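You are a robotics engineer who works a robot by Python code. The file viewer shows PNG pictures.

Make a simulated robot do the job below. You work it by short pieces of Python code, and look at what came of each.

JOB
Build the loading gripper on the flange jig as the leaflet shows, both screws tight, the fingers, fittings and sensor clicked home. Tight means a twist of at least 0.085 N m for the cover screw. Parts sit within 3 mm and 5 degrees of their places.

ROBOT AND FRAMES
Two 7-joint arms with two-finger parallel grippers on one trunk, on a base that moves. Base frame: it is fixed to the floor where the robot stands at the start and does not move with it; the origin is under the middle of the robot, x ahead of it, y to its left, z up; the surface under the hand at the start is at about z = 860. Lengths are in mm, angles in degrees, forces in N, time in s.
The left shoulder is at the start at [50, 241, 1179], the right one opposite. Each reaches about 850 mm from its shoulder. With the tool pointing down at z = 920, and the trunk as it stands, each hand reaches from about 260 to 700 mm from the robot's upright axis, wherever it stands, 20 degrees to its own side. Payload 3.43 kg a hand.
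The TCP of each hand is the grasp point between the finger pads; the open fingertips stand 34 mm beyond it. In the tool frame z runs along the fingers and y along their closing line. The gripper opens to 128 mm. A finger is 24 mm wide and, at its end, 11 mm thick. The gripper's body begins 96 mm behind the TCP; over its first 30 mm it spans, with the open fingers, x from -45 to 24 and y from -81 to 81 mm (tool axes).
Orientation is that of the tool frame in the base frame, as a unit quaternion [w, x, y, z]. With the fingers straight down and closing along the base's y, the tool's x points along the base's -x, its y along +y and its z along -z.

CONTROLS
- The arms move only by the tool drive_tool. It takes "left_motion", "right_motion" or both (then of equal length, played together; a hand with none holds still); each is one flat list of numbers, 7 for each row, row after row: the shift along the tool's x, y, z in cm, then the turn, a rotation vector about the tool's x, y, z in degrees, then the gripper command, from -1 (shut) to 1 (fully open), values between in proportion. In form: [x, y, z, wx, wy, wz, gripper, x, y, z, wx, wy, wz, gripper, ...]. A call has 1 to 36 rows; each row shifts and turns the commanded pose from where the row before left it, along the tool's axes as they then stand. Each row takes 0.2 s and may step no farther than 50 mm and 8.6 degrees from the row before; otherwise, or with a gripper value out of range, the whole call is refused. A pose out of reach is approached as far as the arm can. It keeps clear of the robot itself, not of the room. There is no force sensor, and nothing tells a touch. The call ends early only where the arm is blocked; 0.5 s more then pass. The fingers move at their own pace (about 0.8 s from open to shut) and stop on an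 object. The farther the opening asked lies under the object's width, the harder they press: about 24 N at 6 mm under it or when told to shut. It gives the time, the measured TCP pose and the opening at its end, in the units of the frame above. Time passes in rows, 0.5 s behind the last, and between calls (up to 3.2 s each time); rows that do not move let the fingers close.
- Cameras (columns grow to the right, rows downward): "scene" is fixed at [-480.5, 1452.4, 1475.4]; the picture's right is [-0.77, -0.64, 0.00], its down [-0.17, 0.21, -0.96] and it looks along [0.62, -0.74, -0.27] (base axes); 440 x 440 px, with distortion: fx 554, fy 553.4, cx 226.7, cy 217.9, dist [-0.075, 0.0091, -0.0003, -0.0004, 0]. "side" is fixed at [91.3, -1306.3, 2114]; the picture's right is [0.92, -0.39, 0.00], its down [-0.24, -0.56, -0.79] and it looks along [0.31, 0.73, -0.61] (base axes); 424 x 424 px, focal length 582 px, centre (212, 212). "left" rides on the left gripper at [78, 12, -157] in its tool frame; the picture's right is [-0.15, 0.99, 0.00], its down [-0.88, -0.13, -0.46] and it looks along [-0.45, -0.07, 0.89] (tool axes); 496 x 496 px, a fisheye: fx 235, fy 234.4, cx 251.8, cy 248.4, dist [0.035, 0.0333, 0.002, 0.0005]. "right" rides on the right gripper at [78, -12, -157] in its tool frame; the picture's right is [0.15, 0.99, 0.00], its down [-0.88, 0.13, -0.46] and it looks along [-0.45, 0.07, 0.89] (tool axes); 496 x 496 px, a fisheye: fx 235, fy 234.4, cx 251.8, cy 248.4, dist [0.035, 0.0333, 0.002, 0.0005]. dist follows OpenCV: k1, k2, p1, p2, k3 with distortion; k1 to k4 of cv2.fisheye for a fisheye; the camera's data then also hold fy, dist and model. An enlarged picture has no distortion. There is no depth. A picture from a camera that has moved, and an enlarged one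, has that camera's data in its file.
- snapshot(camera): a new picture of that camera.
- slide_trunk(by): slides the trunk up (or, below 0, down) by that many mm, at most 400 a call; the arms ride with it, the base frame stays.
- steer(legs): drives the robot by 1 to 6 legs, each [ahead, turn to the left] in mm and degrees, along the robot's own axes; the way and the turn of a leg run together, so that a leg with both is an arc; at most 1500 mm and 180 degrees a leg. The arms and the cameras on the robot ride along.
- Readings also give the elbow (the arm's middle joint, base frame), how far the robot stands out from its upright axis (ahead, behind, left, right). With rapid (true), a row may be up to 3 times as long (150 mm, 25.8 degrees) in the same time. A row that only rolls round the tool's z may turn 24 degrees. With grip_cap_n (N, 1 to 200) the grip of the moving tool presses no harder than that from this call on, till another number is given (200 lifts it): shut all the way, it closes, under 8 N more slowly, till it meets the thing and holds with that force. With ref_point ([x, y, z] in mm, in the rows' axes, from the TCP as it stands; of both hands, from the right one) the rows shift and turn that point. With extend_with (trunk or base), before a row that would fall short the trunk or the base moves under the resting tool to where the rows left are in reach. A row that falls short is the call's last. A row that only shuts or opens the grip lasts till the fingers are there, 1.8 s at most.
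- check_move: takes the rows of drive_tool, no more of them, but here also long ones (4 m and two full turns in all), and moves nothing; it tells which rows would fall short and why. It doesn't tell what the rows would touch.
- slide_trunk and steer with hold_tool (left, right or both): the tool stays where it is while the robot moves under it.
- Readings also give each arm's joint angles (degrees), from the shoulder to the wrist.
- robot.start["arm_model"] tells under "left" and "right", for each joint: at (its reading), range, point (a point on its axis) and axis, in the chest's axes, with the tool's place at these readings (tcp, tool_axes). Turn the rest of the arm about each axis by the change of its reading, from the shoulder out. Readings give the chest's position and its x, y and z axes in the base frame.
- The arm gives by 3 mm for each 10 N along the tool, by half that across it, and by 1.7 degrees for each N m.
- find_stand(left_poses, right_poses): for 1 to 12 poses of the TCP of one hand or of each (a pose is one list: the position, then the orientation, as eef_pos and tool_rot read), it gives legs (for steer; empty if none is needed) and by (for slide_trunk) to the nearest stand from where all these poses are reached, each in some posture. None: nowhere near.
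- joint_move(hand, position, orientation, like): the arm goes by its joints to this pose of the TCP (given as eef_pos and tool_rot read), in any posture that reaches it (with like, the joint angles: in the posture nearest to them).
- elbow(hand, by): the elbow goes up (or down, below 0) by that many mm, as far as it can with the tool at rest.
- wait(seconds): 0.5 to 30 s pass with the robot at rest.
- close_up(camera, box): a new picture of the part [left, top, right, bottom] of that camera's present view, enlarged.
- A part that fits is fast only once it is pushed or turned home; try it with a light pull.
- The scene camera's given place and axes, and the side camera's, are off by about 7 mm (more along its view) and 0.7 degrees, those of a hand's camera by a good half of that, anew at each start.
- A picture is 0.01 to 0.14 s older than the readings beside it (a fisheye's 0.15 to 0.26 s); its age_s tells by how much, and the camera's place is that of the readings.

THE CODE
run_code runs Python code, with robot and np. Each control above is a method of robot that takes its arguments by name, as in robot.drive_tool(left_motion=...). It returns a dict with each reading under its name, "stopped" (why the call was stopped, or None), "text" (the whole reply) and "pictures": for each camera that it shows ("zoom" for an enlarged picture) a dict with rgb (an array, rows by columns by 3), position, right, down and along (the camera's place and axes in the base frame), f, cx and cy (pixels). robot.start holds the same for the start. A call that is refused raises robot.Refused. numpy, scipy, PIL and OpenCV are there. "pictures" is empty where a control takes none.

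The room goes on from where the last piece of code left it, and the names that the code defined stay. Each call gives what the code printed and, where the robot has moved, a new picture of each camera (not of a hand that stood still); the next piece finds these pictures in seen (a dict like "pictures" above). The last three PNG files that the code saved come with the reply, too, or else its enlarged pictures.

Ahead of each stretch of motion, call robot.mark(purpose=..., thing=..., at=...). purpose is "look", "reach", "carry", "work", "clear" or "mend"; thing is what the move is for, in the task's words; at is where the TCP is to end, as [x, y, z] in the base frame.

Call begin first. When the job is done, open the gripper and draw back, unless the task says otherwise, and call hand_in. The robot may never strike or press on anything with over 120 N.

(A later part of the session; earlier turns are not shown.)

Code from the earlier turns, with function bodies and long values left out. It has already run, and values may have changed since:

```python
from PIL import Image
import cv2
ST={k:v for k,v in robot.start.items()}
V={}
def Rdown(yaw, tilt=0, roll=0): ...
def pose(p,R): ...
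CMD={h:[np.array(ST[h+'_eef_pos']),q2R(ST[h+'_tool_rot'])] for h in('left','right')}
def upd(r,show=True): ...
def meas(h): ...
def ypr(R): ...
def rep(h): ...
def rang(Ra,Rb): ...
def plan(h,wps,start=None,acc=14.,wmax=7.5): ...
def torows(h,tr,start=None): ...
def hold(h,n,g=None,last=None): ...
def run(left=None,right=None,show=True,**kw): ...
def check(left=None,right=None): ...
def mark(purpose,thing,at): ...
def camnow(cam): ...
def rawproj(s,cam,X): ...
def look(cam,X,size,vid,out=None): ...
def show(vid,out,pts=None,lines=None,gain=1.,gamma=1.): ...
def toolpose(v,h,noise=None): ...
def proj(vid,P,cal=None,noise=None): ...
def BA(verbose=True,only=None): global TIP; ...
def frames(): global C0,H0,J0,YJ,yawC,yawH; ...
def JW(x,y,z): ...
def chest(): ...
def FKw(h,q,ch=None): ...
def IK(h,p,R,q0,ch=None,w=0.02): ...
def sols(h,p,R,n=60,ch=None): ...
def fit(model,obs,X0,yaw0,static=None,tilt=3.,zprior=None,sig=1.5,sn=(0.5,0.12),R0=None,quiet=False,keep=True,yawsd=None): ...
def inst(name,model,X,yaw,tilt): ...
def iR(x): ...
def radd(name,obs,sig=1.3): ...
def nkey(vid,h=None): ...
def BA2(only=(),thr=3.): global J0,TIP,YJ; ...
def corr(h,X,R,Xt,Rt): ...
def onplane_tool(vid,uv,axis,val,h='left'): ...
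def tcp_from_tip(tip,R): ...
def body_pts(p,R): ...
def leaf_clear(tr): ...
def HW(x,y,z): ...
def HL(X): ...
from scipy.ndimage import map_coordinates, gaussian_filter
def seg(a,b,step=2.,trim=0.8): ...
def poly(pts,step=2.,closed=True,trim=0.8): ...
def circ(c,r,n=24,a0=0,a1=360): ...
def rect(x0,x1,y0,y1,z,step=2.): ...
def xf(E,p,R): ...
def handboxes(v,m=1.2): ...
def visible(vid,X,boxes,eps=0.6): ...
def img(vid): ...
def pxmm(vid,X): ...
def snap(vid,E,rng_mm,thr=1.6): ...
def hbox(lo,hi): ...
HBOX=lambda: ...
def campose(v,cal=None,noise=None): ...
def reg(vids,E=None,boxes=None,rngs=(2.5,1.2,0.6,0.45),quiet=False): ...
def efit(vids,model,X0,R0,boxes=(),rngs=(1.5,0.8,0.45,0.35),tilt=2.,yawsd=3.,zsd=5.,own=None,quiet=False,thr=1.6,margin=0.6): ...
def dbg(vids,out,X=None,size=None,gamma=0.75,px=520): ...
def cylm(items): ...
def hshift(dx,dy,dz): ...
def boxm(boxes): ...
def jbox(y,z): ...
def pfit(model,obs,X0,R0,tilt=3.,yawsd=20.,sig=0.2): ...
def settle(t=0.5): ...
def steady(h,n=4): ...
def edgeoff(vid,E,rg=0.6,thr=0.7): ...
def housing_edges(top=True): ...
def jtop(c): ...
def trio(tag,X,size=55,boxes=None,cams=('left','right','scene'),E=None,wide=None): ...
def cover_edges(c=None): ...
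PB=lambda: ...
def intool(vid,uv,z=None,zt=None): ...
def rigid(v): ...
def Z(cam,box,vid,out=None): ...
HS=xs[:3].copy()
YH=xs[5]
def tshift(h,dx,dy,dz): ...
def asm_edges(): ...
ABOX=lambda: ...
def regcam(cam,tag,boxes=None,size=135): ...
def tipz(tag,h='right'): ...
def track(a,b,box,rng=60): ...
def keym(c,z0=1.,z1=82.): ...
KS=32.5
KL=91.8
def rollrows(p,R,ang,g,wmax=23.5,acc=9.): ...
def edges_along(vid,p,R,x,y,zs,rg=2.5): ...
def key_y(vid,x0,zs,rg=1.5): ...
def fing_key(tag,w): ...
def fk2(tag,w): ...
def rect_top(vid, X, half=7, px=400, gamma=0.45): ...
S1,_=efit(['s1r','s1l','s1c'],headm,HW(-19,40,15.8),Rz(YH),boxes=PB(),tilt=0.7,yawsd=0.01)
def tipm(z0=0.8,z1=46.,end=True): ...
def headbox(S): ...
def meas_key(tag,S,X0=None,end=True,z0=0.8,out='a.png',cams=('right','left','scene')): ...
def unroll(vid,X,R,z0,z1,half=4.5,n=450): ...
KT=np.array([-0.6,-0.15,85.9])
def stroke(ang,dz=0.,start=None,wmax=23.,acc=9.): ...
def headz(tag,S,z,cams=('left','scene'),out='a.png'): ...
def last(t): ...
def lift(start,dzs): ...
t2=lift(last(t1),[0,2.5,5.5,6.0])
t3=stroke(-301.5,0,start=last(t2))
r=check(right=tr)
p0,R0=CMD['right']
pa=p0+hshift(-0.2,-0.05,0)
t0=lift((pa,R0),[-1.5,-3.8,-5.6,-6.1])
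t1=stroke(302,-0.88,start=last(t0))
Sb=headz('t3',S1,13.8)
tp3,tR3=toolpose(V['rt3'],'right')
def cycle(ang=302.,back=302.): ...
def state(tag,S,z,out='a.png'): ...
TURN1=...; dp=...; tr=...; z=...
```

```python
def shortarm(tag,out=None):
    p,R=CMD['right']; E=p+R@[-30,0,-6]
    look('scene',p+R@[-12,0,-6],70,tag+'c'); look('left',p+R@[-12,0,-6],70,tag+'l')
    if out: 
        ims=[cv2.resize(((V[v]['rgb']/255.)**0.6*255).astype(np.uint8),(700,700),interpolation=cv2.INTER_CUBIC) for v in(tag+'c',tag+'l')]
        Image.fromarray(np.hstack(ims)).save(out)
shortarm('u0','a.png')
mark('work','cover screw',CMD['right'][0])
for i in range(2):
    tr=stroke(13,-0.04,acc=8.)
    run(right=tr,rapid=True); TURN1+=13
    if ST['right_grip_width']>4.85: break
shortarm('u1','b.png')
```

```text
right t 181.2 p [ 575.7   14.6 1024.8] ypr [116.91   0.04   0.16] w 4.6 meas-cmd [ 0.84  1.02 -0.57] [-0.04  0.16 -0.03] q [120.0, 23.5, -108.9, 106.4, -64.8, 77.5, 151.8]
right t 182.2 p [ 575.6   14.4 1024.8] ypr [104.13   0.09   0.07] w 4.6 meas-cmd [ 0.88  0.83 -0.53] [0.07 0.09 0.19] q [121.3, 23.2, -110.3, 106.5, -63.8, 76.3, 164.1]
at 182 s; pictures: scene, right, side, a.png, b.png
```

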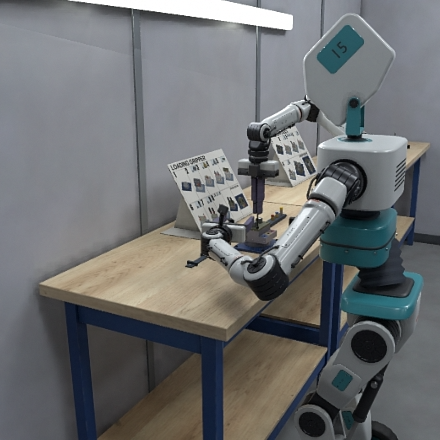

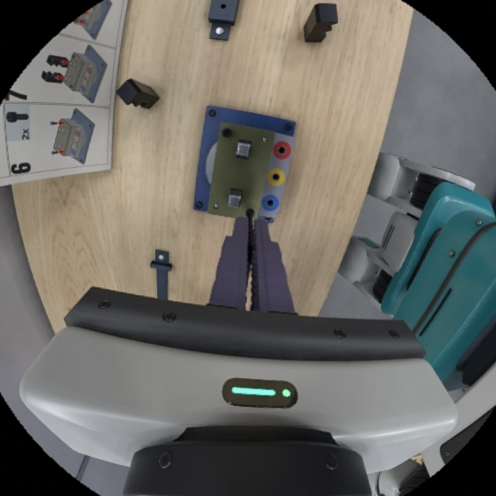

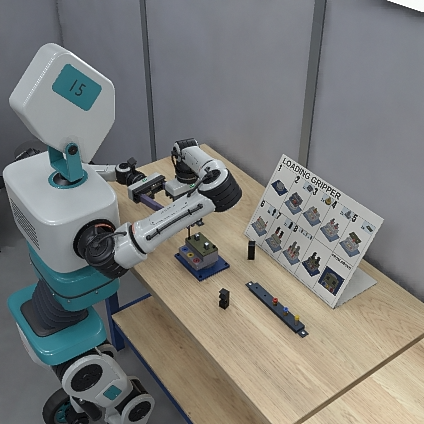

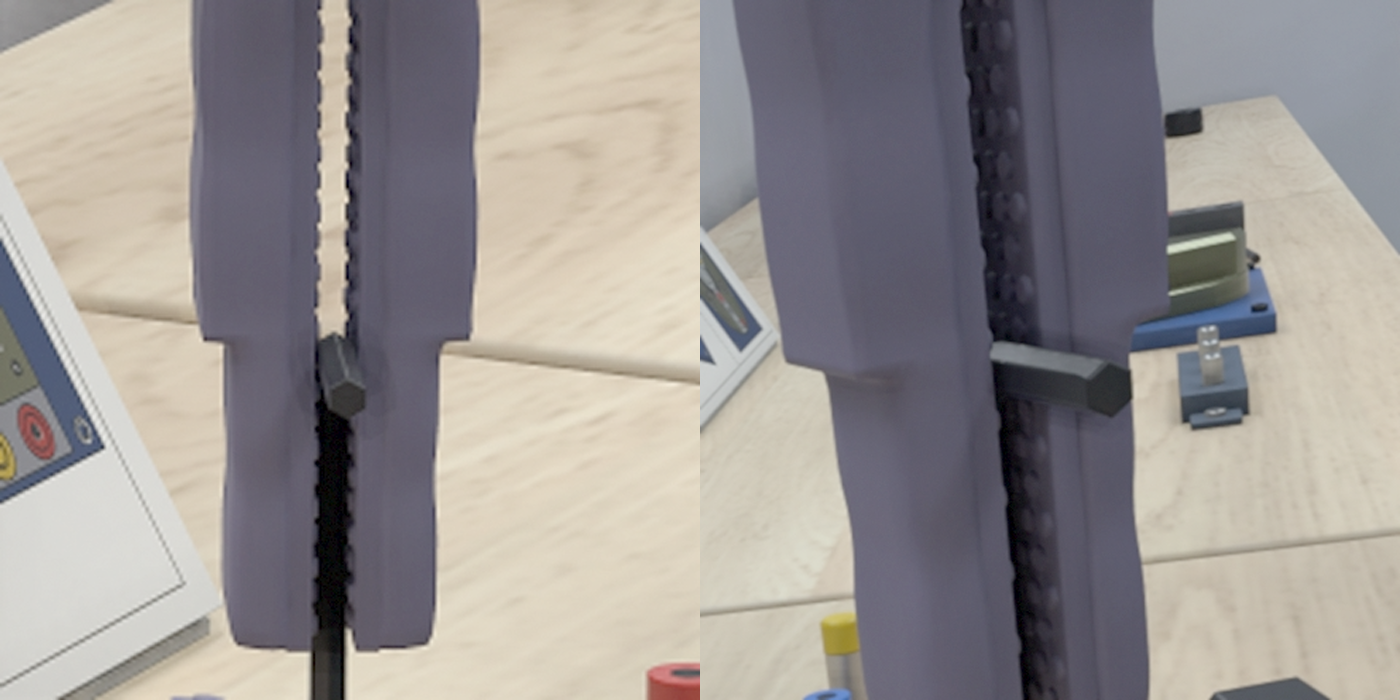

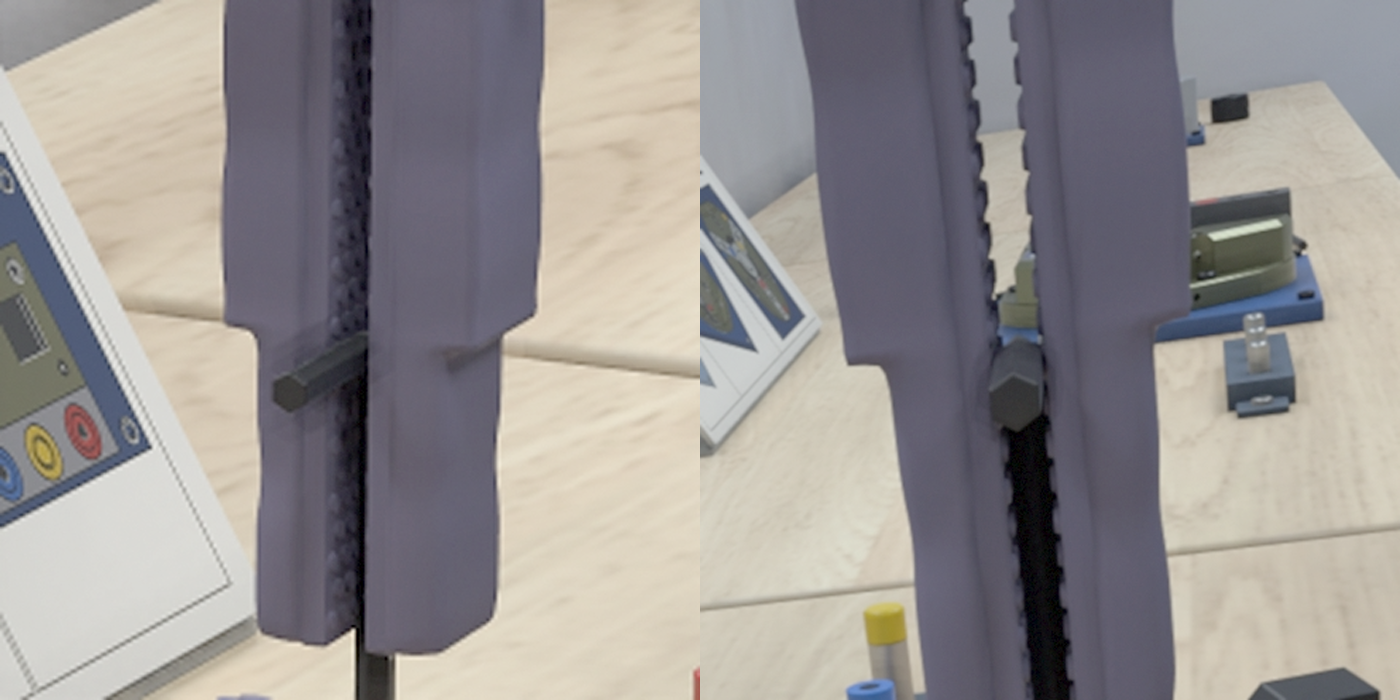

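```python
tr=cycle(ang=0,back=242.); tr+=stroke(20,-0.05,start=last(tr),acc=8.)
mark('work','cover screw',tr[-1][0])
run(right=tr,rapid=True); TURN1+=18
z,dp=state('t6',S1,12.1,'a.png')
if dp>2.8:
    for i in range(17):
        if ST['right_grip_width']>4.75: break
        tr=stroke(12,-0.03,acc=25.,wmax=24.)
        run(right=tr,rapid=True); TURN1+=12; print(TURN1,len(tr))
shortarm('u2','b.png')
```

```text
right t 187.0 p [ 574.4   14.5 1025.8] ypr [-33.83   0.08   0.14] w 4.6 meas-cmd [ 0.09 -0.15  0.52] [ 0.08 -0.14  0.23] q [102.3, 25.9, -88.9, 106.7, -77.7, 93.0, -51.8]
reg ['lt6'] [-0.86  1.56 -0.92 -0.16  0.06  0.06] n 330 med mm 0.095
efit [575.81  14.22 942.69] H frame [-18.89  39.72  12.11] dyaw,pitch,roll [0.   0.22 0.02] sd [0.13 0.22 0.12 0.68 0.8  0.01] n [19, 19] med 0.051
reg ['rt6'] [ 0.74  0.66 -0.06  0.11  0.3   1.19] n 408 med mm 0.064
>> tip by hand [-19.04  40.47   8.94] head top [-18.89  39.72  12.11] depth 3.17 w 4.6
right t 187.6 p [ 574.4   14.6 1025.7] ypr [-45.65   0.17   0.19] w 4.6 meas-cmd [-0.01 -0.12  0.45] [ 0.02 -0.26  0.41] q [102.8, 25.9, -89.5, 106.8, -77.4, 92.5, -40.0]
1258 1
right t 188.1 p [ 574.5   14.6 1025.7] ypr [-57.8    0.15   0.21] w 4.6 meas-cmd [-0.03 -0.18  0.48] [-0.01 -0.26  0.26] q [103.3, 25.8, -90.0, 106.8, -77.1, 92.1, -28.0]
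1270 1
right t 188.7 p [ 574.7   14.7 1025.7] ypr [-69.38   0.25   0.04] w 4.6 meas-cmd [ 0.04 -0.1   0.51] [-0.23 -0.12  0.68] q [104.8, 25.7, -91.6, 106.5, -76.0, 91.0, -16.6]
1282 1
right t 189.2 p [ 574.9   14.7 1025.6] ypr [-81.81   0.17   0.15] w 4.6 meas-cmd [ 0.11 -0.1   0.44] [-0.15 -0.17  0.25] q [105.3, 25.7, -92.2, 106.4, -75.6, 90.5, -4.5]
1294 1
right t 189.7 p [ 574.8   15.6 1025. ] ypr [-93.56   0.08   0.08] w 4.6 meas-cmd [-0.11  0.83 -0.13] [-0.08 -0.08  0.49] q [105.9, 25.7, -92.9, 106.4, -75.2, 90.0, 7.2]
1306 1
right t 190.2 p [ 574.8   15.5 1025. ] ypr [-105.69    0.07    0.09] w 4.6 meas-cmd [-0.23  0.78 -0.1 ] [-0.09 -0.07  0.37] q [106.5, 25.7, -93.6, 106.4, -74.8, 89.4, 19.2]
1318 1
right t 190.8 p [ 574.6   15.7 1024.9] ypr [-117.74    0.08    0.35] w 4.6 meas-cmd [-0.54  1.05 -0.17] [-0.24 -0.28  0.32] q [108.0, 25.4, -95.4, 106.5, -73.9, 88.1, 30.8]
1330 1
right t 191.3 p [ 574.9   15.4 1024.9] ypr [-129.69   -0.1     0.05] w 4.6 meas-cmd [-0.32  0.85 -0.14] [ 0.05 -0.1   0.37] q [108.6, 25.6, -96.1, 106.5, -73.4, 87.4, 42.5]
1342 1
right t 191.9 p [ 575.    15.2 1024.8] ypr [-141.72    0.04    0.11] w 4.6 meas-cmd [-0.29  0.76 -0.21] [-0.11 -0.04  0.34] q [109.3, 25.6, -96.9, 106.5, -73.0, 86.7, 54.3]
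1354 1
right t 192.4 p [ 575.2   15.3 1024.8] ypr [-153.65    0.14    0.09] w 4.6 meas-cmd [-0.13  0.99 -0.18] [-0.14  0.09  0.41] q [110.0, 25.4, -97.7, 106.3, -72.4, 86.2, 66.0]
1366 1
right t 193.1 p [ 575.1   15.1 1024.8] ypr [-165.75   -0.      0.  ] w 4.6 meas-cmd [-0.24  0.91 -0.15] [0.   0.   0.31] q [110.7, 25.4, -98.6, 106.5, -71.9, 85.4, 77.8]
1378 1
right t 193.8 p [ 577.6   14.8 1024.9] ypr [-177.94    0.12    0.11] w 4.6 meas-cmd [ 2.27  0.74 -0.02] [-0.12  0.11  0.12] q [112.2, 25.1, -100.5, 106.3, -70.7, 84.0, 89.4]
1390 1
right t 194.3 p [ 577.7   14.5 1024.8] ypr [170.13   0.33   0.14] w 4.6 meas-cmd [ 2.41  0.57 -0.09] [-0.08  0.35  0.19] q [113.0, 25.1, -101.4, 106.3, -70.1, 83.2, 100.9]
1402 1
right t 194.8 p [ 577.7   14.3 1024.8] ypr [158.32   0.25  -0.07] w 4.6 meas-cmd [ 2.48  0.48 -0.06] [0.16 0.2  0.38] q [113.9, 25.0, -102.4, 106.4, -69.5, 82.4, 112.5]
1414 1
right t 195.4 p [ 577.4   14.4 1024.8] ypr [146.03  -0.03   0.11] w 4.6 meas-cmd [ 2.27  0.67 -0.03] [-0.11  0.03  0.09] q [114.9, 24.7, -103.5, 106.5, -68.9, 81.5, 124.6]
1426 1
right t 195.9 p [ 577.1   14.6 1024.7] ypr [134.35  -0.15   0.06] w 4.6 meas-cmd [ 2.07  0.95 -0.1 ] [-0.15 -0.06  0.41] q [115.9, 24.3, -104.6, 106.5, -68.2, 80.7, 136.2]
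1438 1
right t 196.4 p [ 576.2   14.2 1023.9] ypr [122.26  -0.16   0.05] w 4.6 meas-cmd [ 1.29  0.6  -0.87] [-0.16 -0.04  0.32] q [118.1, 23.8, -106.8, 106.5, -66.5, 79.1, 147.5]
1450 1
at 196 s; pictures: scene, right, side, a.png, b.png
```

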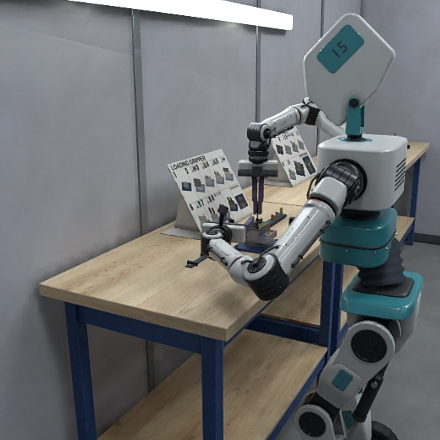

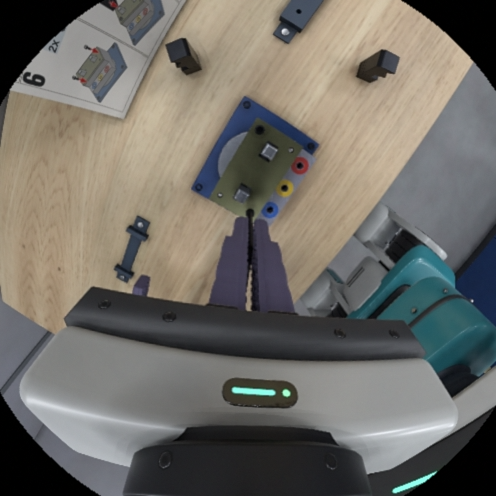

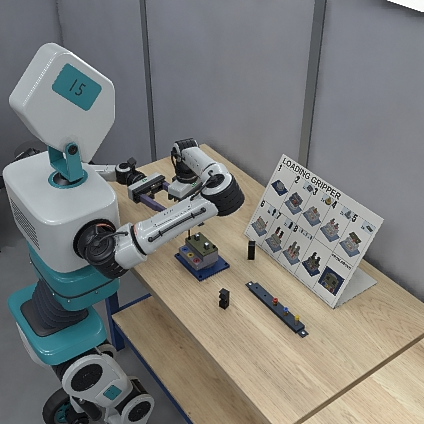

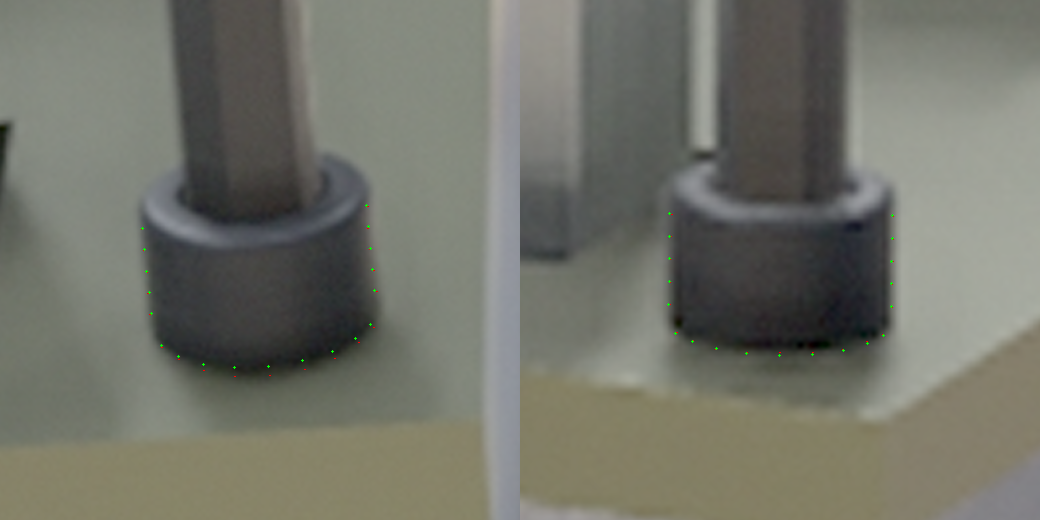

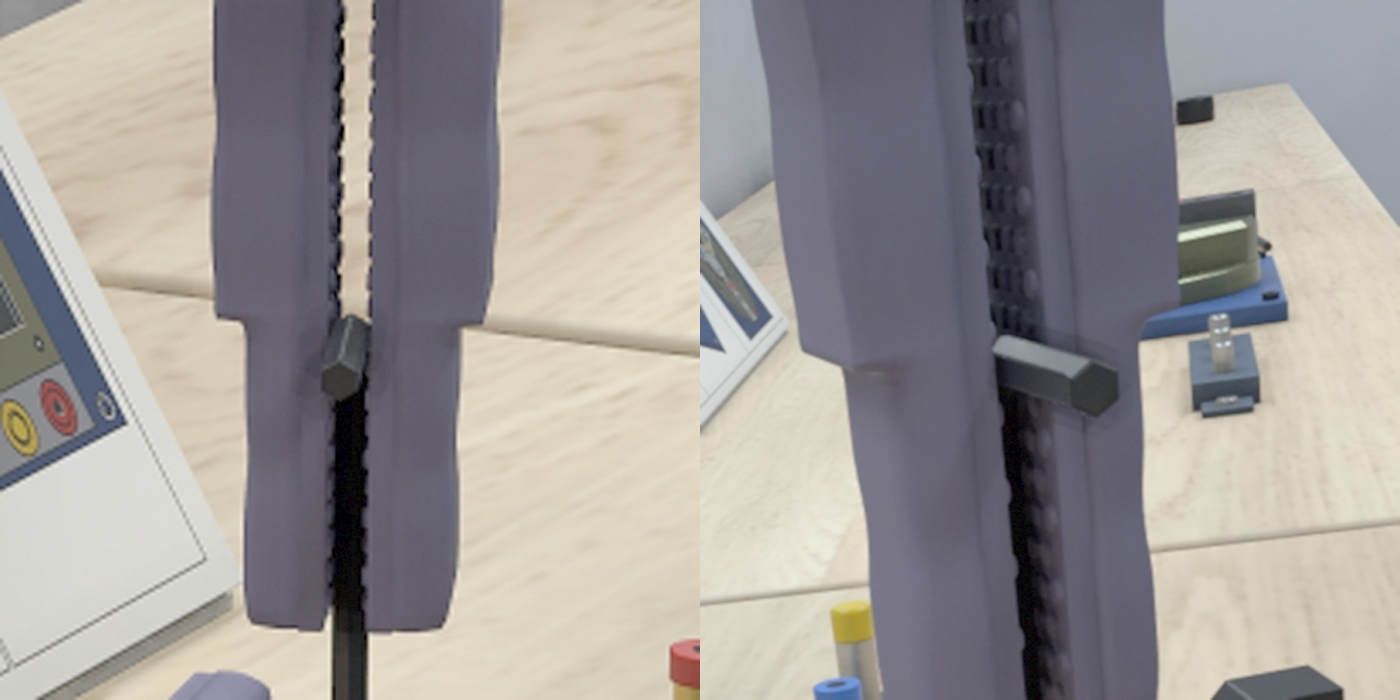

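```python
z,dp=state('t7',S1,11.7,'a.png')
def prof(vid,S):
    # vertical profile across the near side of the head, as function of H z
    c=campose(V[vid])[0]-S; d=np.r_[c[:2]/np.linalg.norm(c[:2]),0]; e=np.array([-d[1],d[0],0])
    zs=np.arange(18,3,-0.05); s=np.linspace(-6.5,6.5,260)
    P=np.r_[S[:2],HS[2]]+d*np.sqrt(np.maximum(4.7**2-s**2,0))[None,:,None]*0+s[None,:,None]*e+zs[:,None,None]*np.array([0,0,1.])+d*4.7
    uv=proj(vid,P.reshape(-1,3)).reshape(len(zs),len(s),2)/2-0.5
    im=cv2.remap(V[vid]['rgb'],uv[...,0].astype(np.float32),uv[...,1].astype(np.float32),cv2.INTER_CUBIC).astype(float)
    pr=gaussian_filter(im[:,115:145].mean((1,2)),2); g=np.gradient(pr)
    return im,zs,pr,g
rows=[]
for k in 'cl':
    ims=[]
    for t in('t3','t4','t5','t6','t7'):
        im,zs,pr,g=prof(t+k+'z',Sb); ims.append(((im/255)**0.55*255).clip(0,255).astype(np.uint8))
        m=(zs<14.3)&(zs>10.5); i=np.where(m)[0][g[m].argmin()]; m2=(zs<8.6)&(zs>4.5); j=np.where(m2)[0][g[m2].argmax()]
        print(t,k,'top rim',zs[i].round(2),'bottom',zs[j].round(2))
    rows.append(np.hstack(ims))
Image.fromarray(np.vstack(rows)).save('b.png')
```

```text
reg ['lt7'] [-0.98  1.51 -1.27 -0.15  0.04  0.01] n 334 med mm 0.092
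efit [575.77  14.26 942.31] H frame [-18.92  39.77  11.73] dyaw,pitch,roll [0.   0.14 0.04] sd [0.12 0.21 0.11 0.67 0.7  0.01] n [19, 19] med 0.043
reg ['rt7'] [ 0.41  0.53  0.41 -0.18  0.1   3.4 ] n 385 med mm 0.08
>> tip by hand [-18.63  39.81   7.81] head top [-18.92  39.77  11.73] depth 3.92 w 4.6
t3 c top rim 13.75 bottom 6.3
t4 c top rim 12.9 bottom 6.3
t5 c top rim 12.1 bottom 6.25
t6 c top rim 12.2 bottom 6.35
t7 c top rim 11.45 bottom 5.85
t3 l top rim 13.65 bottom 6.4
t4 l top rim 12.85 bottom 5.75
t5 l top rim 12.0 bottom 5.7
t6 l top rim 11.85 bottom 5.55
t7 l top rim 11.3 bottom 5.75
at 196 s; pictures: a.png, b.png
```

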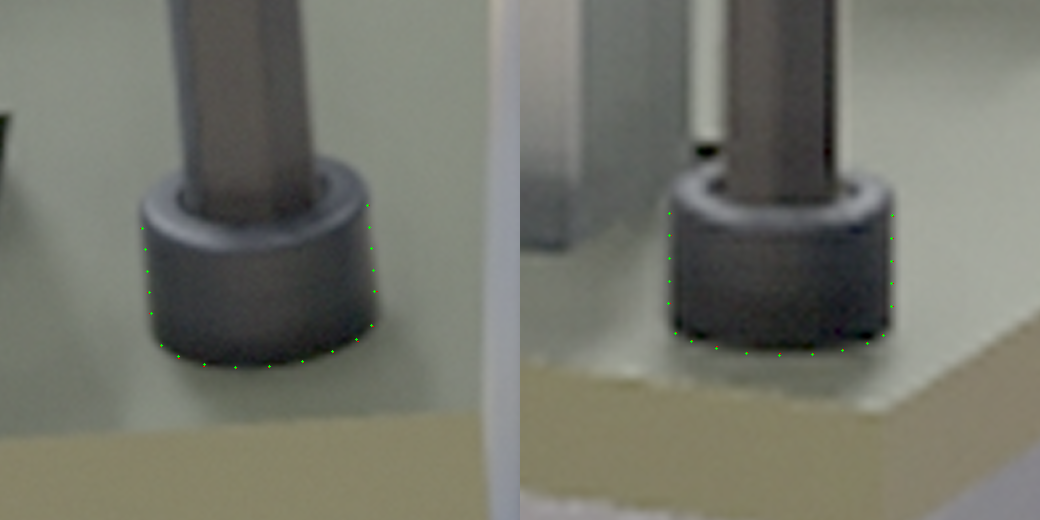

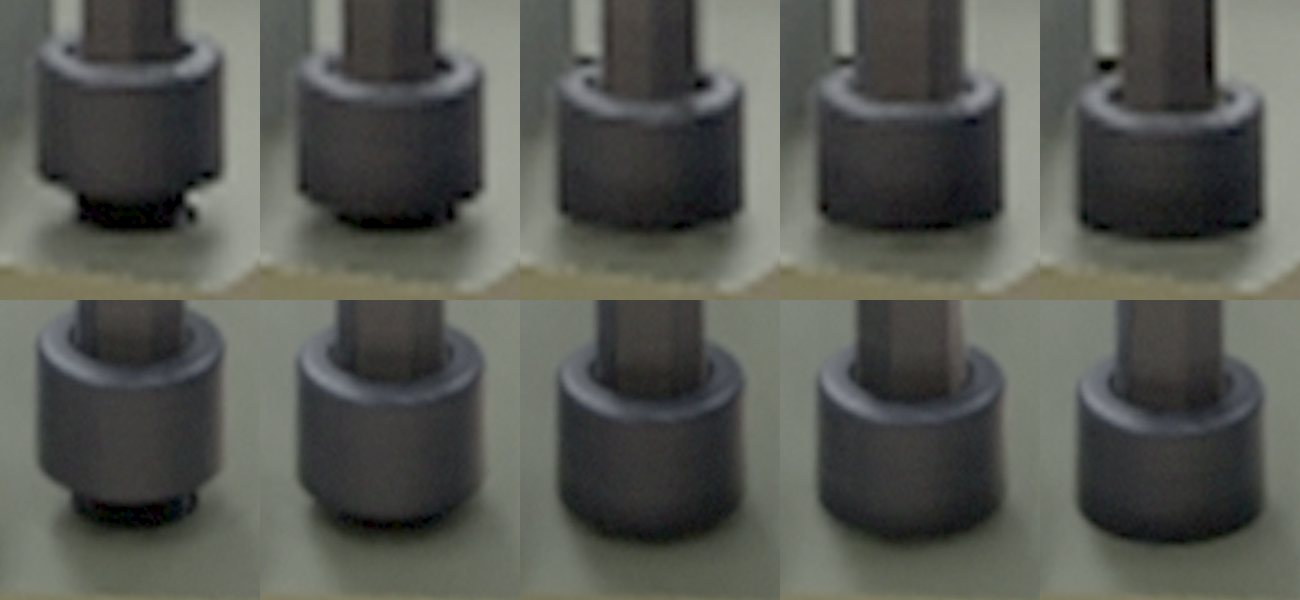

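```python
mark('work','cover screw',CMD['right'][0])
for i in range(2):
    if ST['right_grip_width']>4.75: break
    tr=stroke(10,0.0001,acc=25.,wmax=24.)
    run(right=tr,rapid=True); TURN1+=10; print(TURN1,len(tr))
settle(0.5); rep('right')
shortarm('u3','b.png')
```

```text
right t 197.0 p [ 576.1   14.1 1023.9] ypr [112.02  -0.16   0.03] w 4.6 meas-cmd [ 1.29  0.53 -0.87] [-0.16 -0.03  0.08] q [119.0, 23.6, -107.9, 106.6, -65.8, 78.2, 157.2]
1460 1
right t 197.6 p [ 575.9   14.2 1023.9] ypr [102.34  -0.25  -0.05] w 4.6 meas-cmd [ 1.2   0.63 -0.87] [-0.23 -0.11  0.4 ] q [120.0, 23.2, -109.0, 106.6, -65.0, 77.4, 166.8]
1470 1
right t 198.1 p [ 576.    14.2 1023.9] ypr [102.18  -0.16   0.02] w 4.6 meas-cmd [ 1.3   0.63 -0.87] [-0.16 -0.02  0.24] q [120.0, 23.3, -109.0, 106.6, -65.0, 77.3, 166.8]
at 198 s; pictures: scene, right, side, b.png
```

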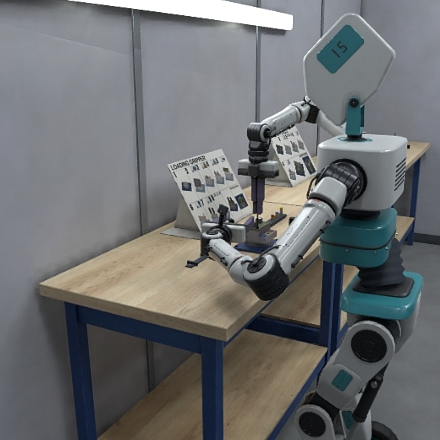

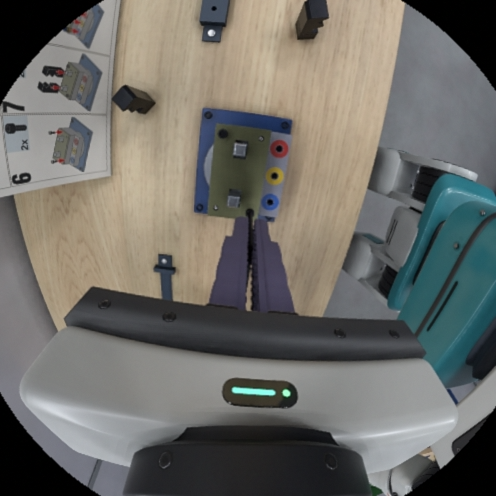

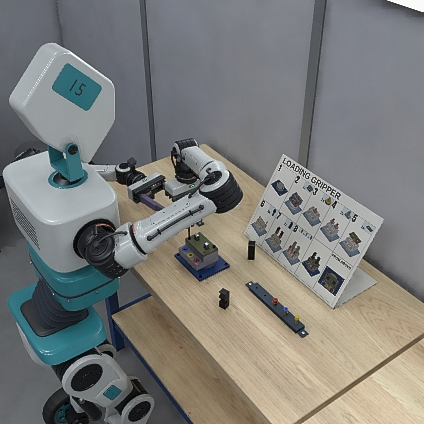

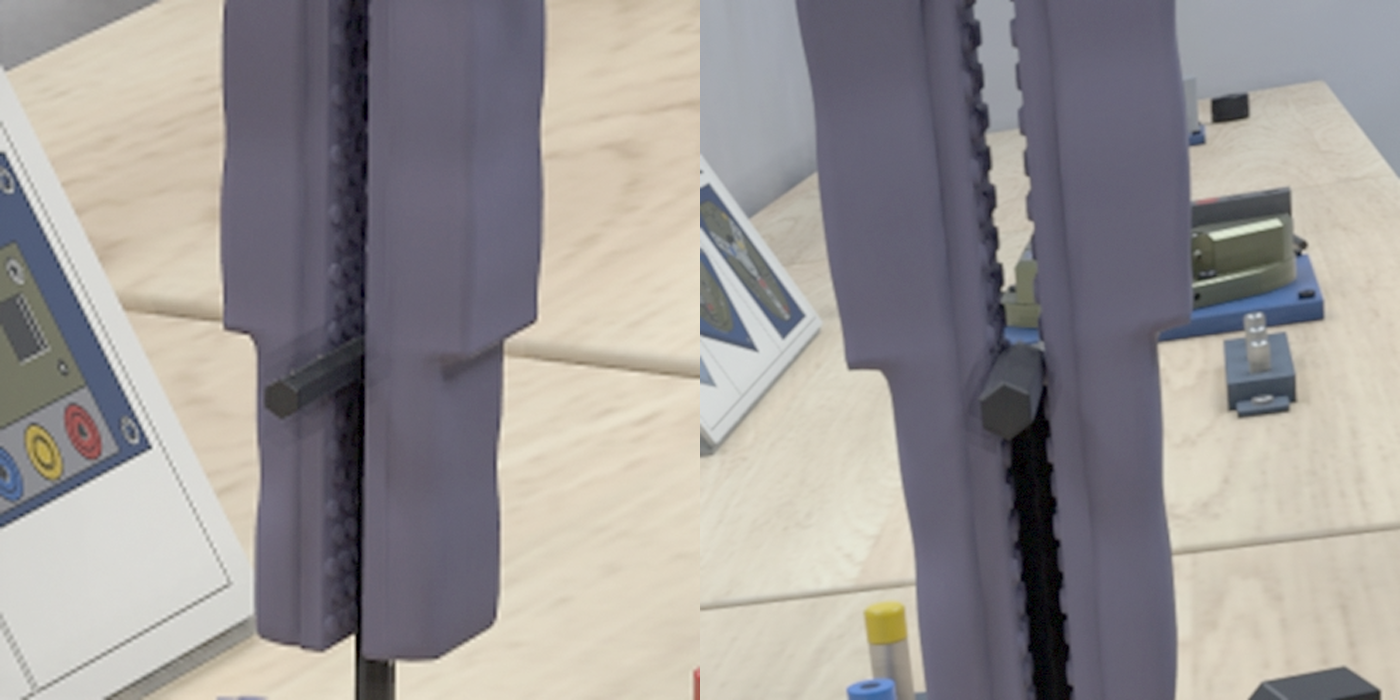

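```python
tr=cycle(ang=0,back=122.); tr+=stroke(12,0.0001,start=last(tr),acc=25.)
mark('work','cover screw',tr[-1][0])
run(right=tr,rapid=True); TURN1+=10; settle(0.5)
z,dp=state('t8',S1,11.6,'a.png')
if dp>2.8:
    for i in range(5):
        if ST['right_grip_width']>4.75: break
        tr=stroke(12,0.0001,acc=25.,wmax=24.)
        run(right=tr,rapid=True); TURN1+=12; print(TURN1,len(tr))
settle(0.5); rep('right')
shortarm('u4','b.png')
z,dp=state('t9',S1,11.6,'c.png')
```

```text
right t 201.6 p [ 576.3   15.1 1027.2] ypr [-147.84    0.06    0.22] w 4.6 meas-cmd [0.99 0.72 2.43] [-0.22 -0.06  0.22] q [110.0, 25.3, -97.2, 106.2, -72.4, 86.8, 60.2]
reg ['lt8'] [-0.84  1.48 -0.83 -0.11  0.09 -0.01] n 328 med mm 0.104
efit [575.8   14.23 942.27] H frame [-18.9   39.73  11.69] dyaw,pitch,roll [0.   0.18 0.03] sd [0.13 0.22 0.11 0.67 0.75 0.01] n [19, 19] med 0.043
reg ['rt8'] [ 0.3   0.45  0.7   0.16 -0.18  0.13] n 369 med mm 0.084
>> tip by hand [-18.39  40.21  10.66] head top [-18.9   39.73  11.69] depth 1.03 w 4.6
right t 202.6 p [ 576.3   15.1 1027.2] ypr [-147.84    0.06    0.22] w 4.6 meas-cmd [0.99 0.72 2.43] [-0.22 -0.06  0.22] q [110.0, 25.3, -97.2, 106.3, -72.4, 86.7, 60.3]
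reg ['lt9'] [-0.84  1.54 -0.87 -0.11  0.06 -0.06] n 329 med mm 0.103
efit [575.79  14.24 942.27] H frame [-18.9   39.75  11.68] dyaw,pitch,roll [0.   0.2  0.02] sd [0.14 0.23 0.11 0.67 0.77 0.01] n [19, 19] med 0.05
reg ['rt9'] [ 0.31  0.43  0.7   0.16 -0.17  0.14] n 371 med mm 0.083
>> tip by hand [-18.39  40.21  10.66] head top [-18.9   39.75  11.68] depth 1.02 w 4.6
at 203 s; pictures: scene, right, side, a.png, b.png, c.png
```

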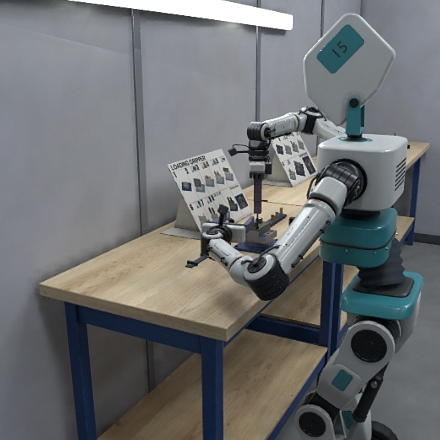

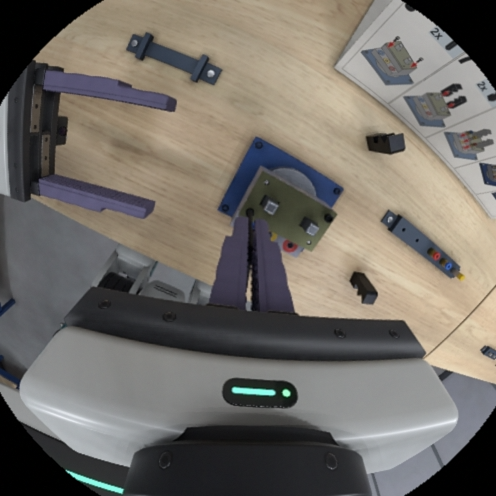

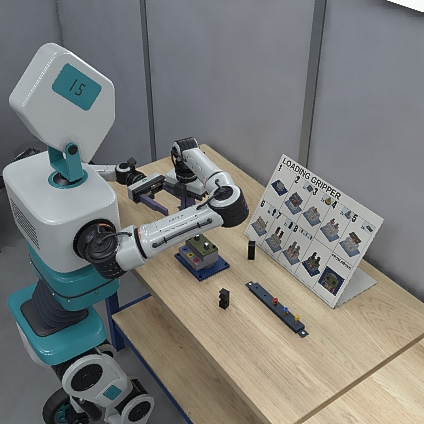

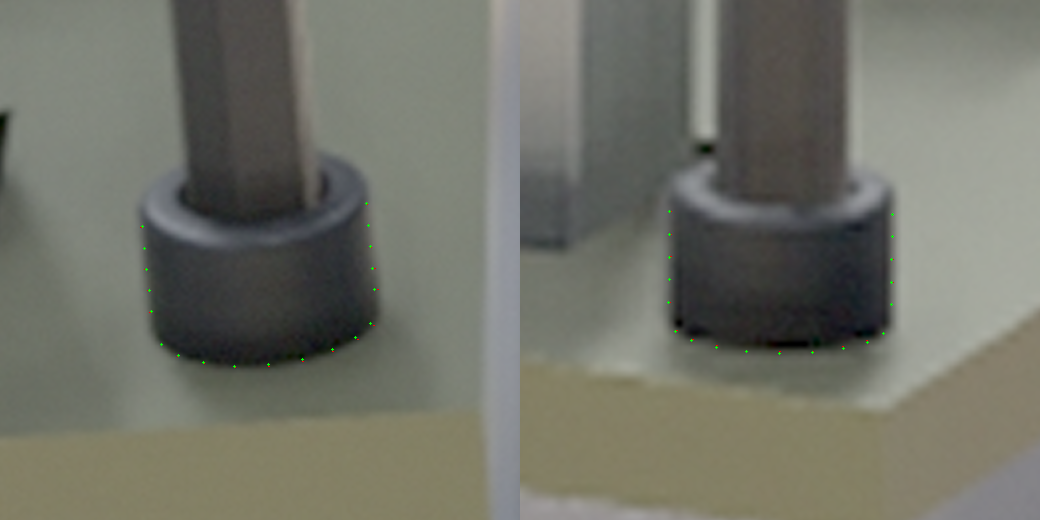

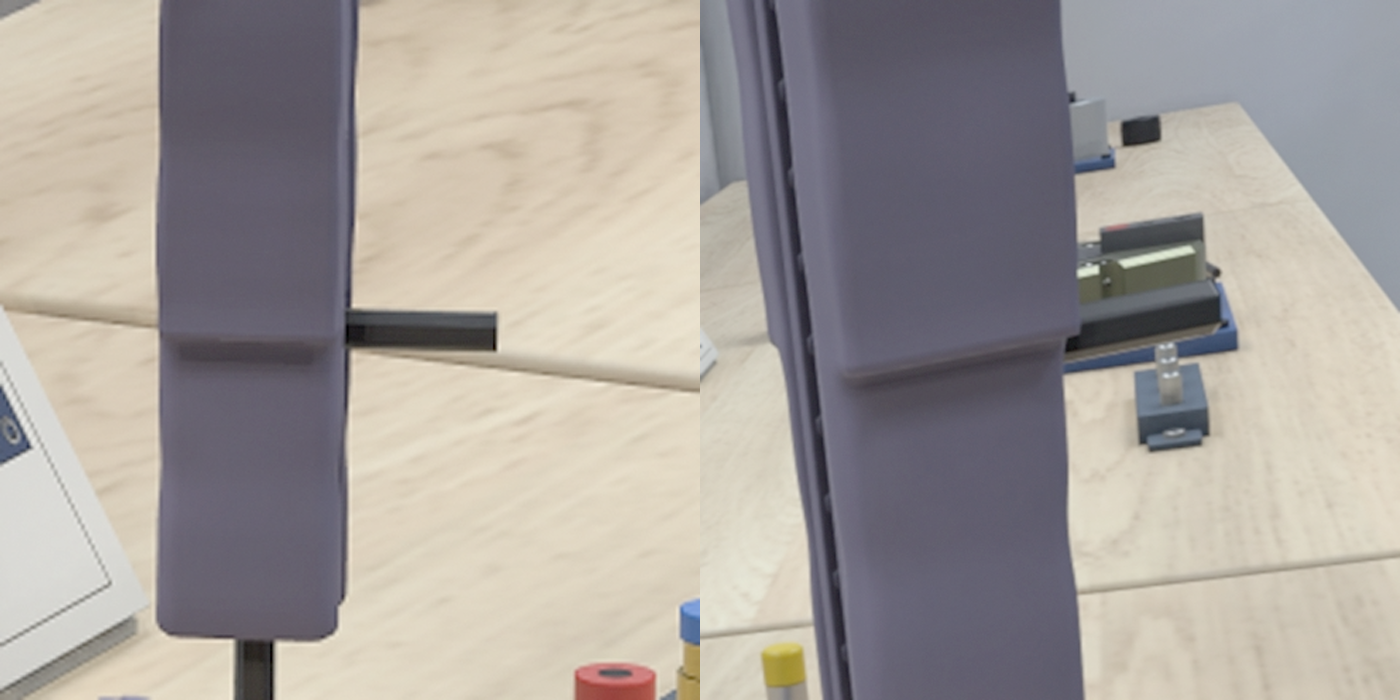

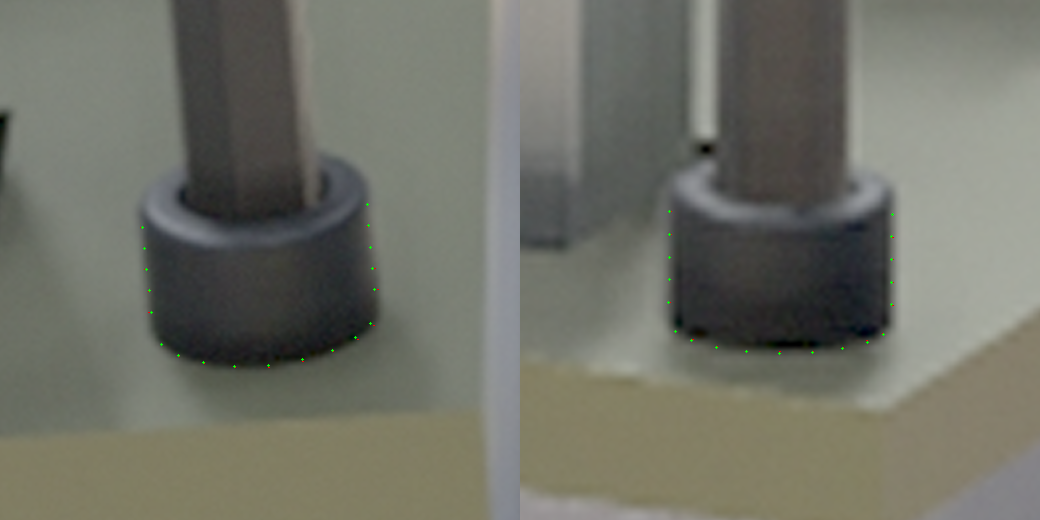

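```python
S1n=np.r_[S1[:2],HS[2]+11.8]
look('right',S1n,9,'v1r'); look('left',S1n,12,'v1l'); look('side',S1n,40,'v1s'); 
ims=[cv2.resize(((V[v]['rgb']/255.)**0.45*255).astype(np.uint8),(520,520),interpolation=cv2.INTER_CUBIC) for v in('v1r','v1l','v1s')]
Image.fromarray(np.hstack(ims)).save('a.png')
Image.fromarray(np.hstack([rect_top('v1r',S1n,6,600),rect_top('v1l',S1n,6,600)])).save('b.png')
print(ypr(CMD['right'][1])[0]-YH)
```

```text
-160.49999999999991
at 203 s; pictures: a.png, b.png
```

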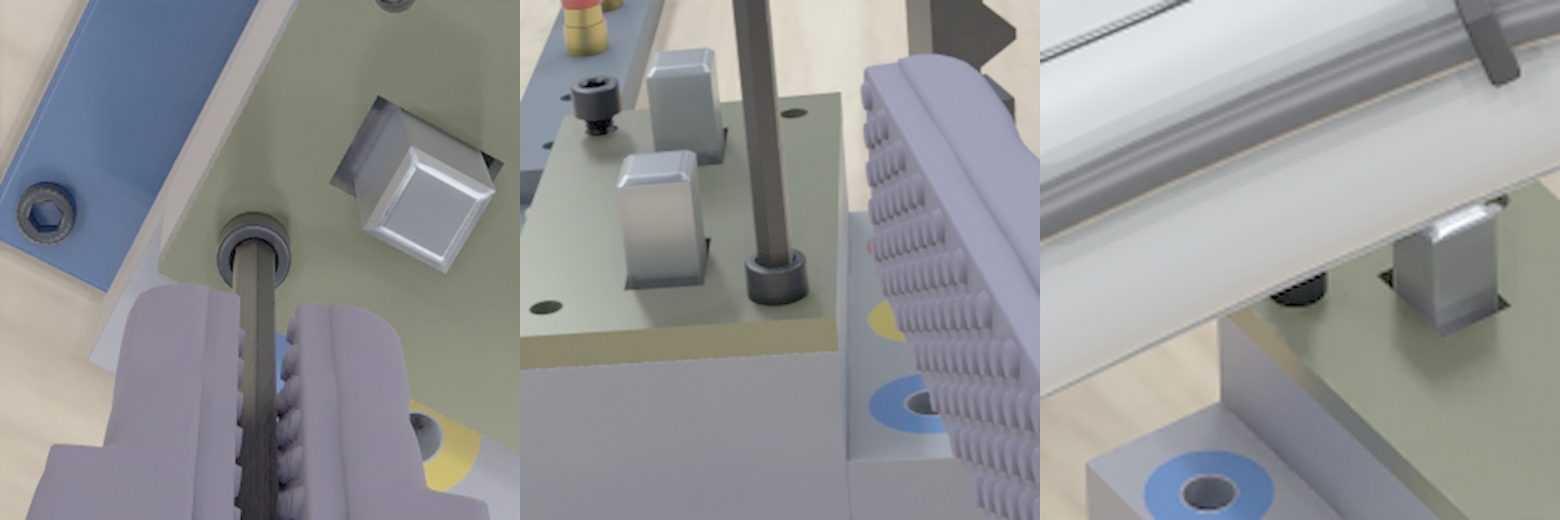

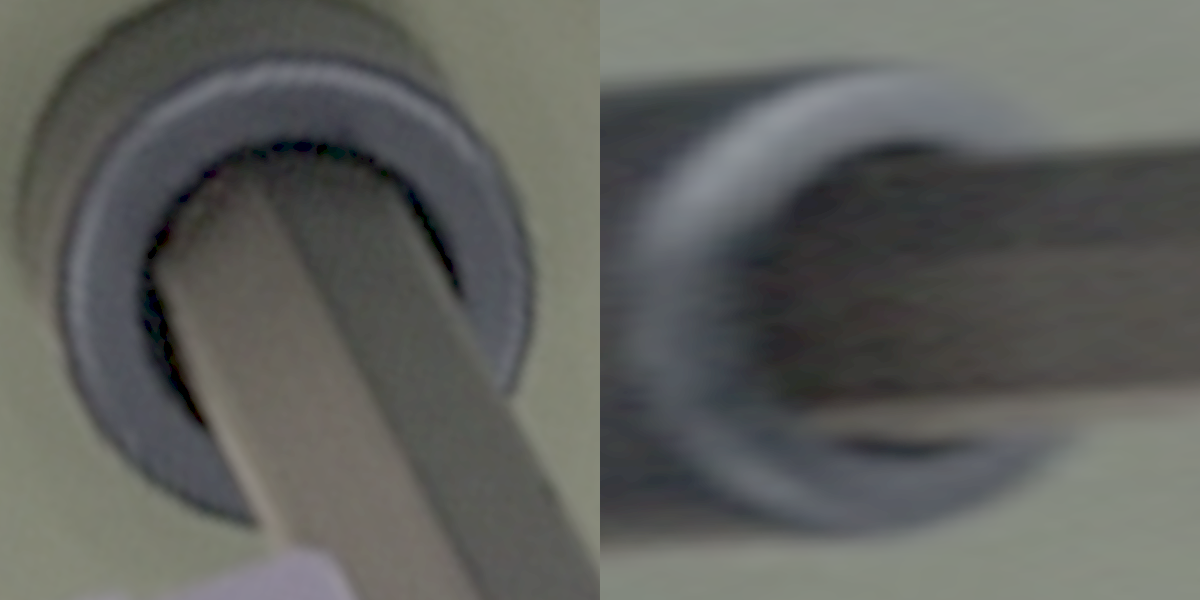

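```python
mark('work','cover screw',CMD['right'][0])
def tipdepth(tag):
    regcam('right',tag); tp,tR=toolpose(V['r'+tag],'right'); t=HL(tp+tR@KT); return t
for i in range(5):
    tr=stroke(12,0.0001,acc=6.,wmax=6.5)
    run(right=tr,rapid=True); TURN1+=12
    t=tipdepth('w%d'%i); print(TURN1,len(tr),'tip',t)
    if t[2]<9.2 or ST['right_grip_width']>4.75: break
shortarm('u5','b.png')
```

```text
right t 203.4 p [ 576.3   14.8 1027.3] ypr [-159.61   -0.23    0.04] w 4.6 meas-cmd [0.96 0.55 2.53] [ 0.04 -0.23  0.45] q [110.7, 25.5, -98.0, 106.4, -71.9, 86.0, 71.8]
reg ['rw0'] [ 2.52 -5.5  -1.1   2.54  1.28  1.69] n 336 med mm 0.154
1492 3 tip [-19.16  37.94   9.83]
right t 204.4 p [ 576.5   14.8 1027.3] ypr [-171.85    0.01    0.11] w 4.6 meas-cmd [1.16 0.68 2.53] [-0.11 -0.01  0.21] q [111.5, 25.2, -98.9, 106.3, -71.3, 85.3, 83.7]
reg ['rw1'] [ 0.48  0.36  0.41  0.16 -0.08  1.15] n 402 med mm 0.064
1504 3 tip [-18.25  40.06  10.93]
right t 205.3 p [ 576.4   14.8 1027.1] ypr [176.1   -0.24   0.22] w 4.6 meas-cmd [1.09 0.81 2.33] [-0.24 -0.22  0.16] q [112.4, 25.0, -99.9, 106.3, -70.8, 84.6, 95.7]
reg ['rw2'] [1.41 0.28 0.51 0.08 0.06 1.17] n 392 med mm 0.066
1516 3 tip [-18.2   39.91  11.03]
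right t 206.2 p [ 575.1   14.9 1024.1] ypr [164.24  -0.23  -0.03] w 4.6 meas-cmd [-0.16  1.02 -0.67] [-0.03 -0.23  0.3 ] q [113.0, 25.1, -101.1, 106.6, -70.4, 83.5, 107.4]
reg ['rw3'] [ 1.22  0.2   0.84 -0.08  0.02  0.37] n 404 med mm 0.069
1528 3 tip [-18.32  39.79   8.21]
at 206 s; pictures: scene, right, side, b.png
```

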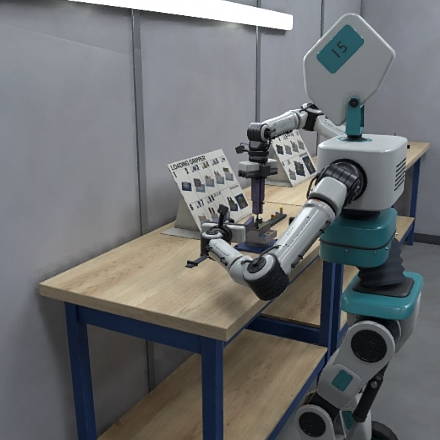

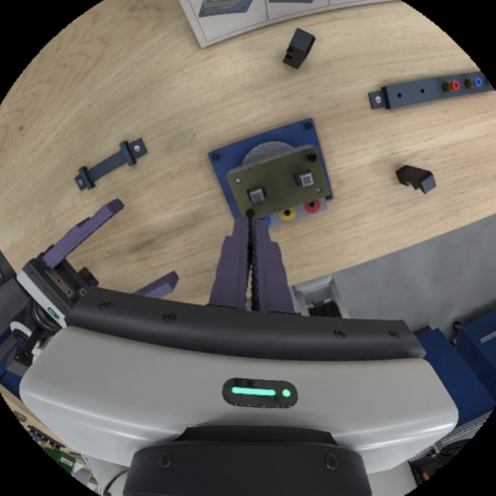

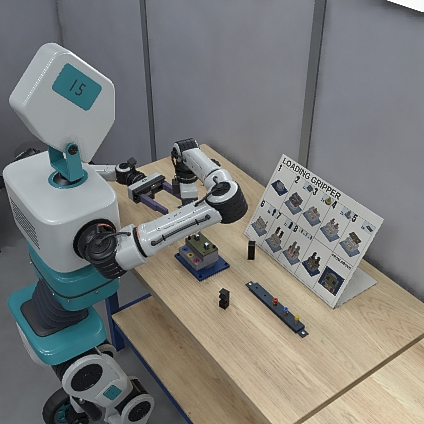

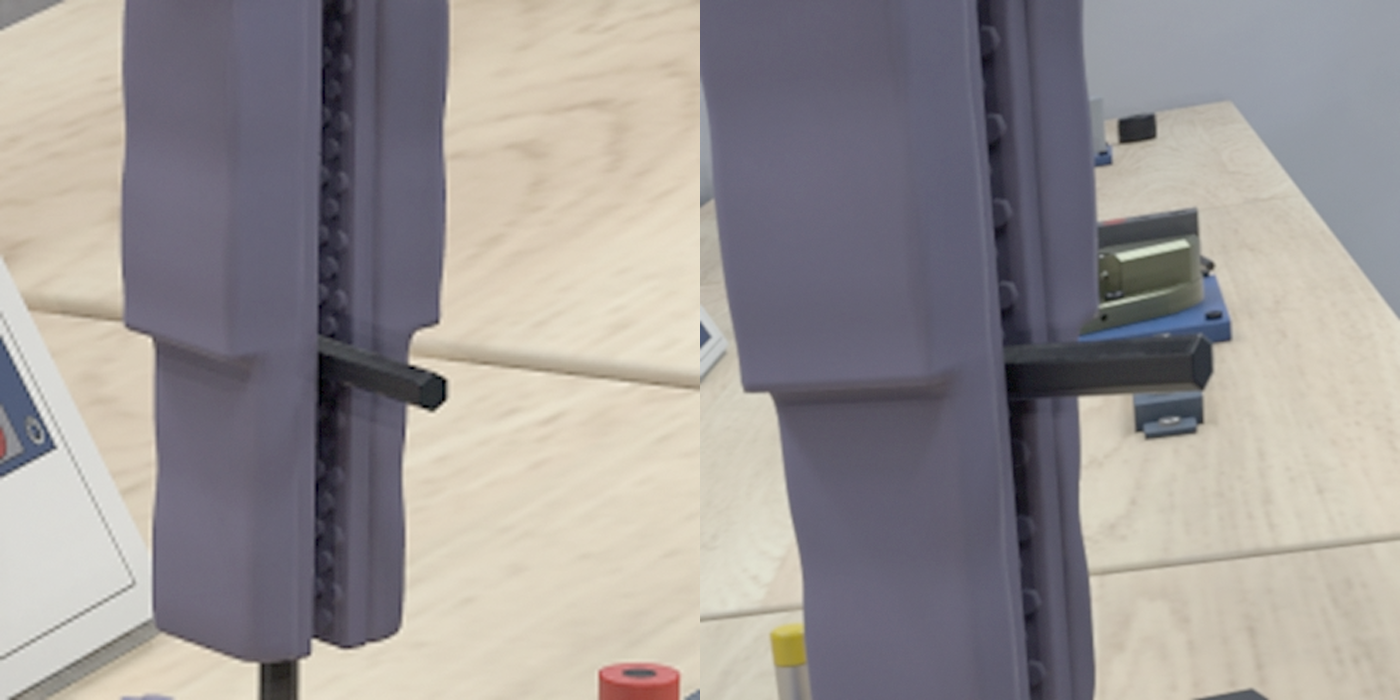

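```python
TURN1=1468
def endm(c):
    # short arm: silhouettes and end face outline
    a=np.radians(np.arange(6)*60.); C=np.stack([2.8*np.cos(a),2.8*np.sin(a)],1); E=[]
    d=np.array([c[2]-KL,c[1]]); d=d/np.linalg.norm(d); s=C@np.array([-d[1],d[0]])
    for i in (s.argmax(),s.argmin()): E.append(seg((16,C[i][1],KL+C[i][0]),(KS-1,C[i][1],KL+C[i][0]),1.0))
    return np.vstack(E)
mark('work','cover screw',CMD['right'][0])
for i in range(4):
    tr=stroke(12,0.0001,acc=25.,wmax=24.)
    run(right=tr,rapid=True); TURN1+=12; print(TURN1)
    if ST['right_grip_width']>4.75: break
settle(0.5); rep('right'); print(tipdepth('w5'))
shortarm('u6','b.png')
```

```text
right t 206.8 p [ 575.    14.8 1024.1] ypr [152.23  -0.25   0.06] w 4.6 meas-cmd [-0.18  1.03 -0.67] [-0.17 -0.19  0.29] q [114.8, 24.7, -103.0, 106.6, -69.1, 82.0, 118.8]
1480
right t 207.3 p [ 574.9   14.6 1024.1] ypr [140.23  -0.15   0.07] w 4.6 meas-cmd [-0.18  0.91 -0.67] [-0.15 -0.07  0.29] q [115.8, 24.5, -104.1, 106.7, -68.4, 81.1, 130.5]
1492
right t 207.8 p [ 575.    14.8 1024.1] ypr [128.2   -0.26   0.  ] w 4.6 meas-cmd [ 0.03  1.18 -0.67] [-0.2  -0.16  0.26] q [116.8, 24.2, -105.3, 106.5, -67.5, 80.3, 142.0]
1504
right t 208.3 p [ 574.9   14.7 1024. ] ypr [116.24  -0.32   0.07] w 4.6 meas-cmd [ 0.05  1.12 -0.77] [-0.32 -0.07  0.3 ] q [117.8, 24.0, -106.4, 106.5, -66.8, 79.4, 153.5]
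1516
right t 208.8 p [ 574.9   14.8 1024. ] ypr [116.24  -0.32   0.07] w 4.6 meas-cmd [ 0.05  1.22 -0.77] [-0.32 -0.07  0.3 ] q [117.8, 23.9, -106.5, 106.5, -66.7, 79.4, 153.7]
reg ['rw5'] [ 1.85  0.4   0.57 -0.26  0.03  0.19] n 359 med mm 0.069
[-18.62  39.54   7.86]
at 209 s; pictures: scene, right, side, b.png
```

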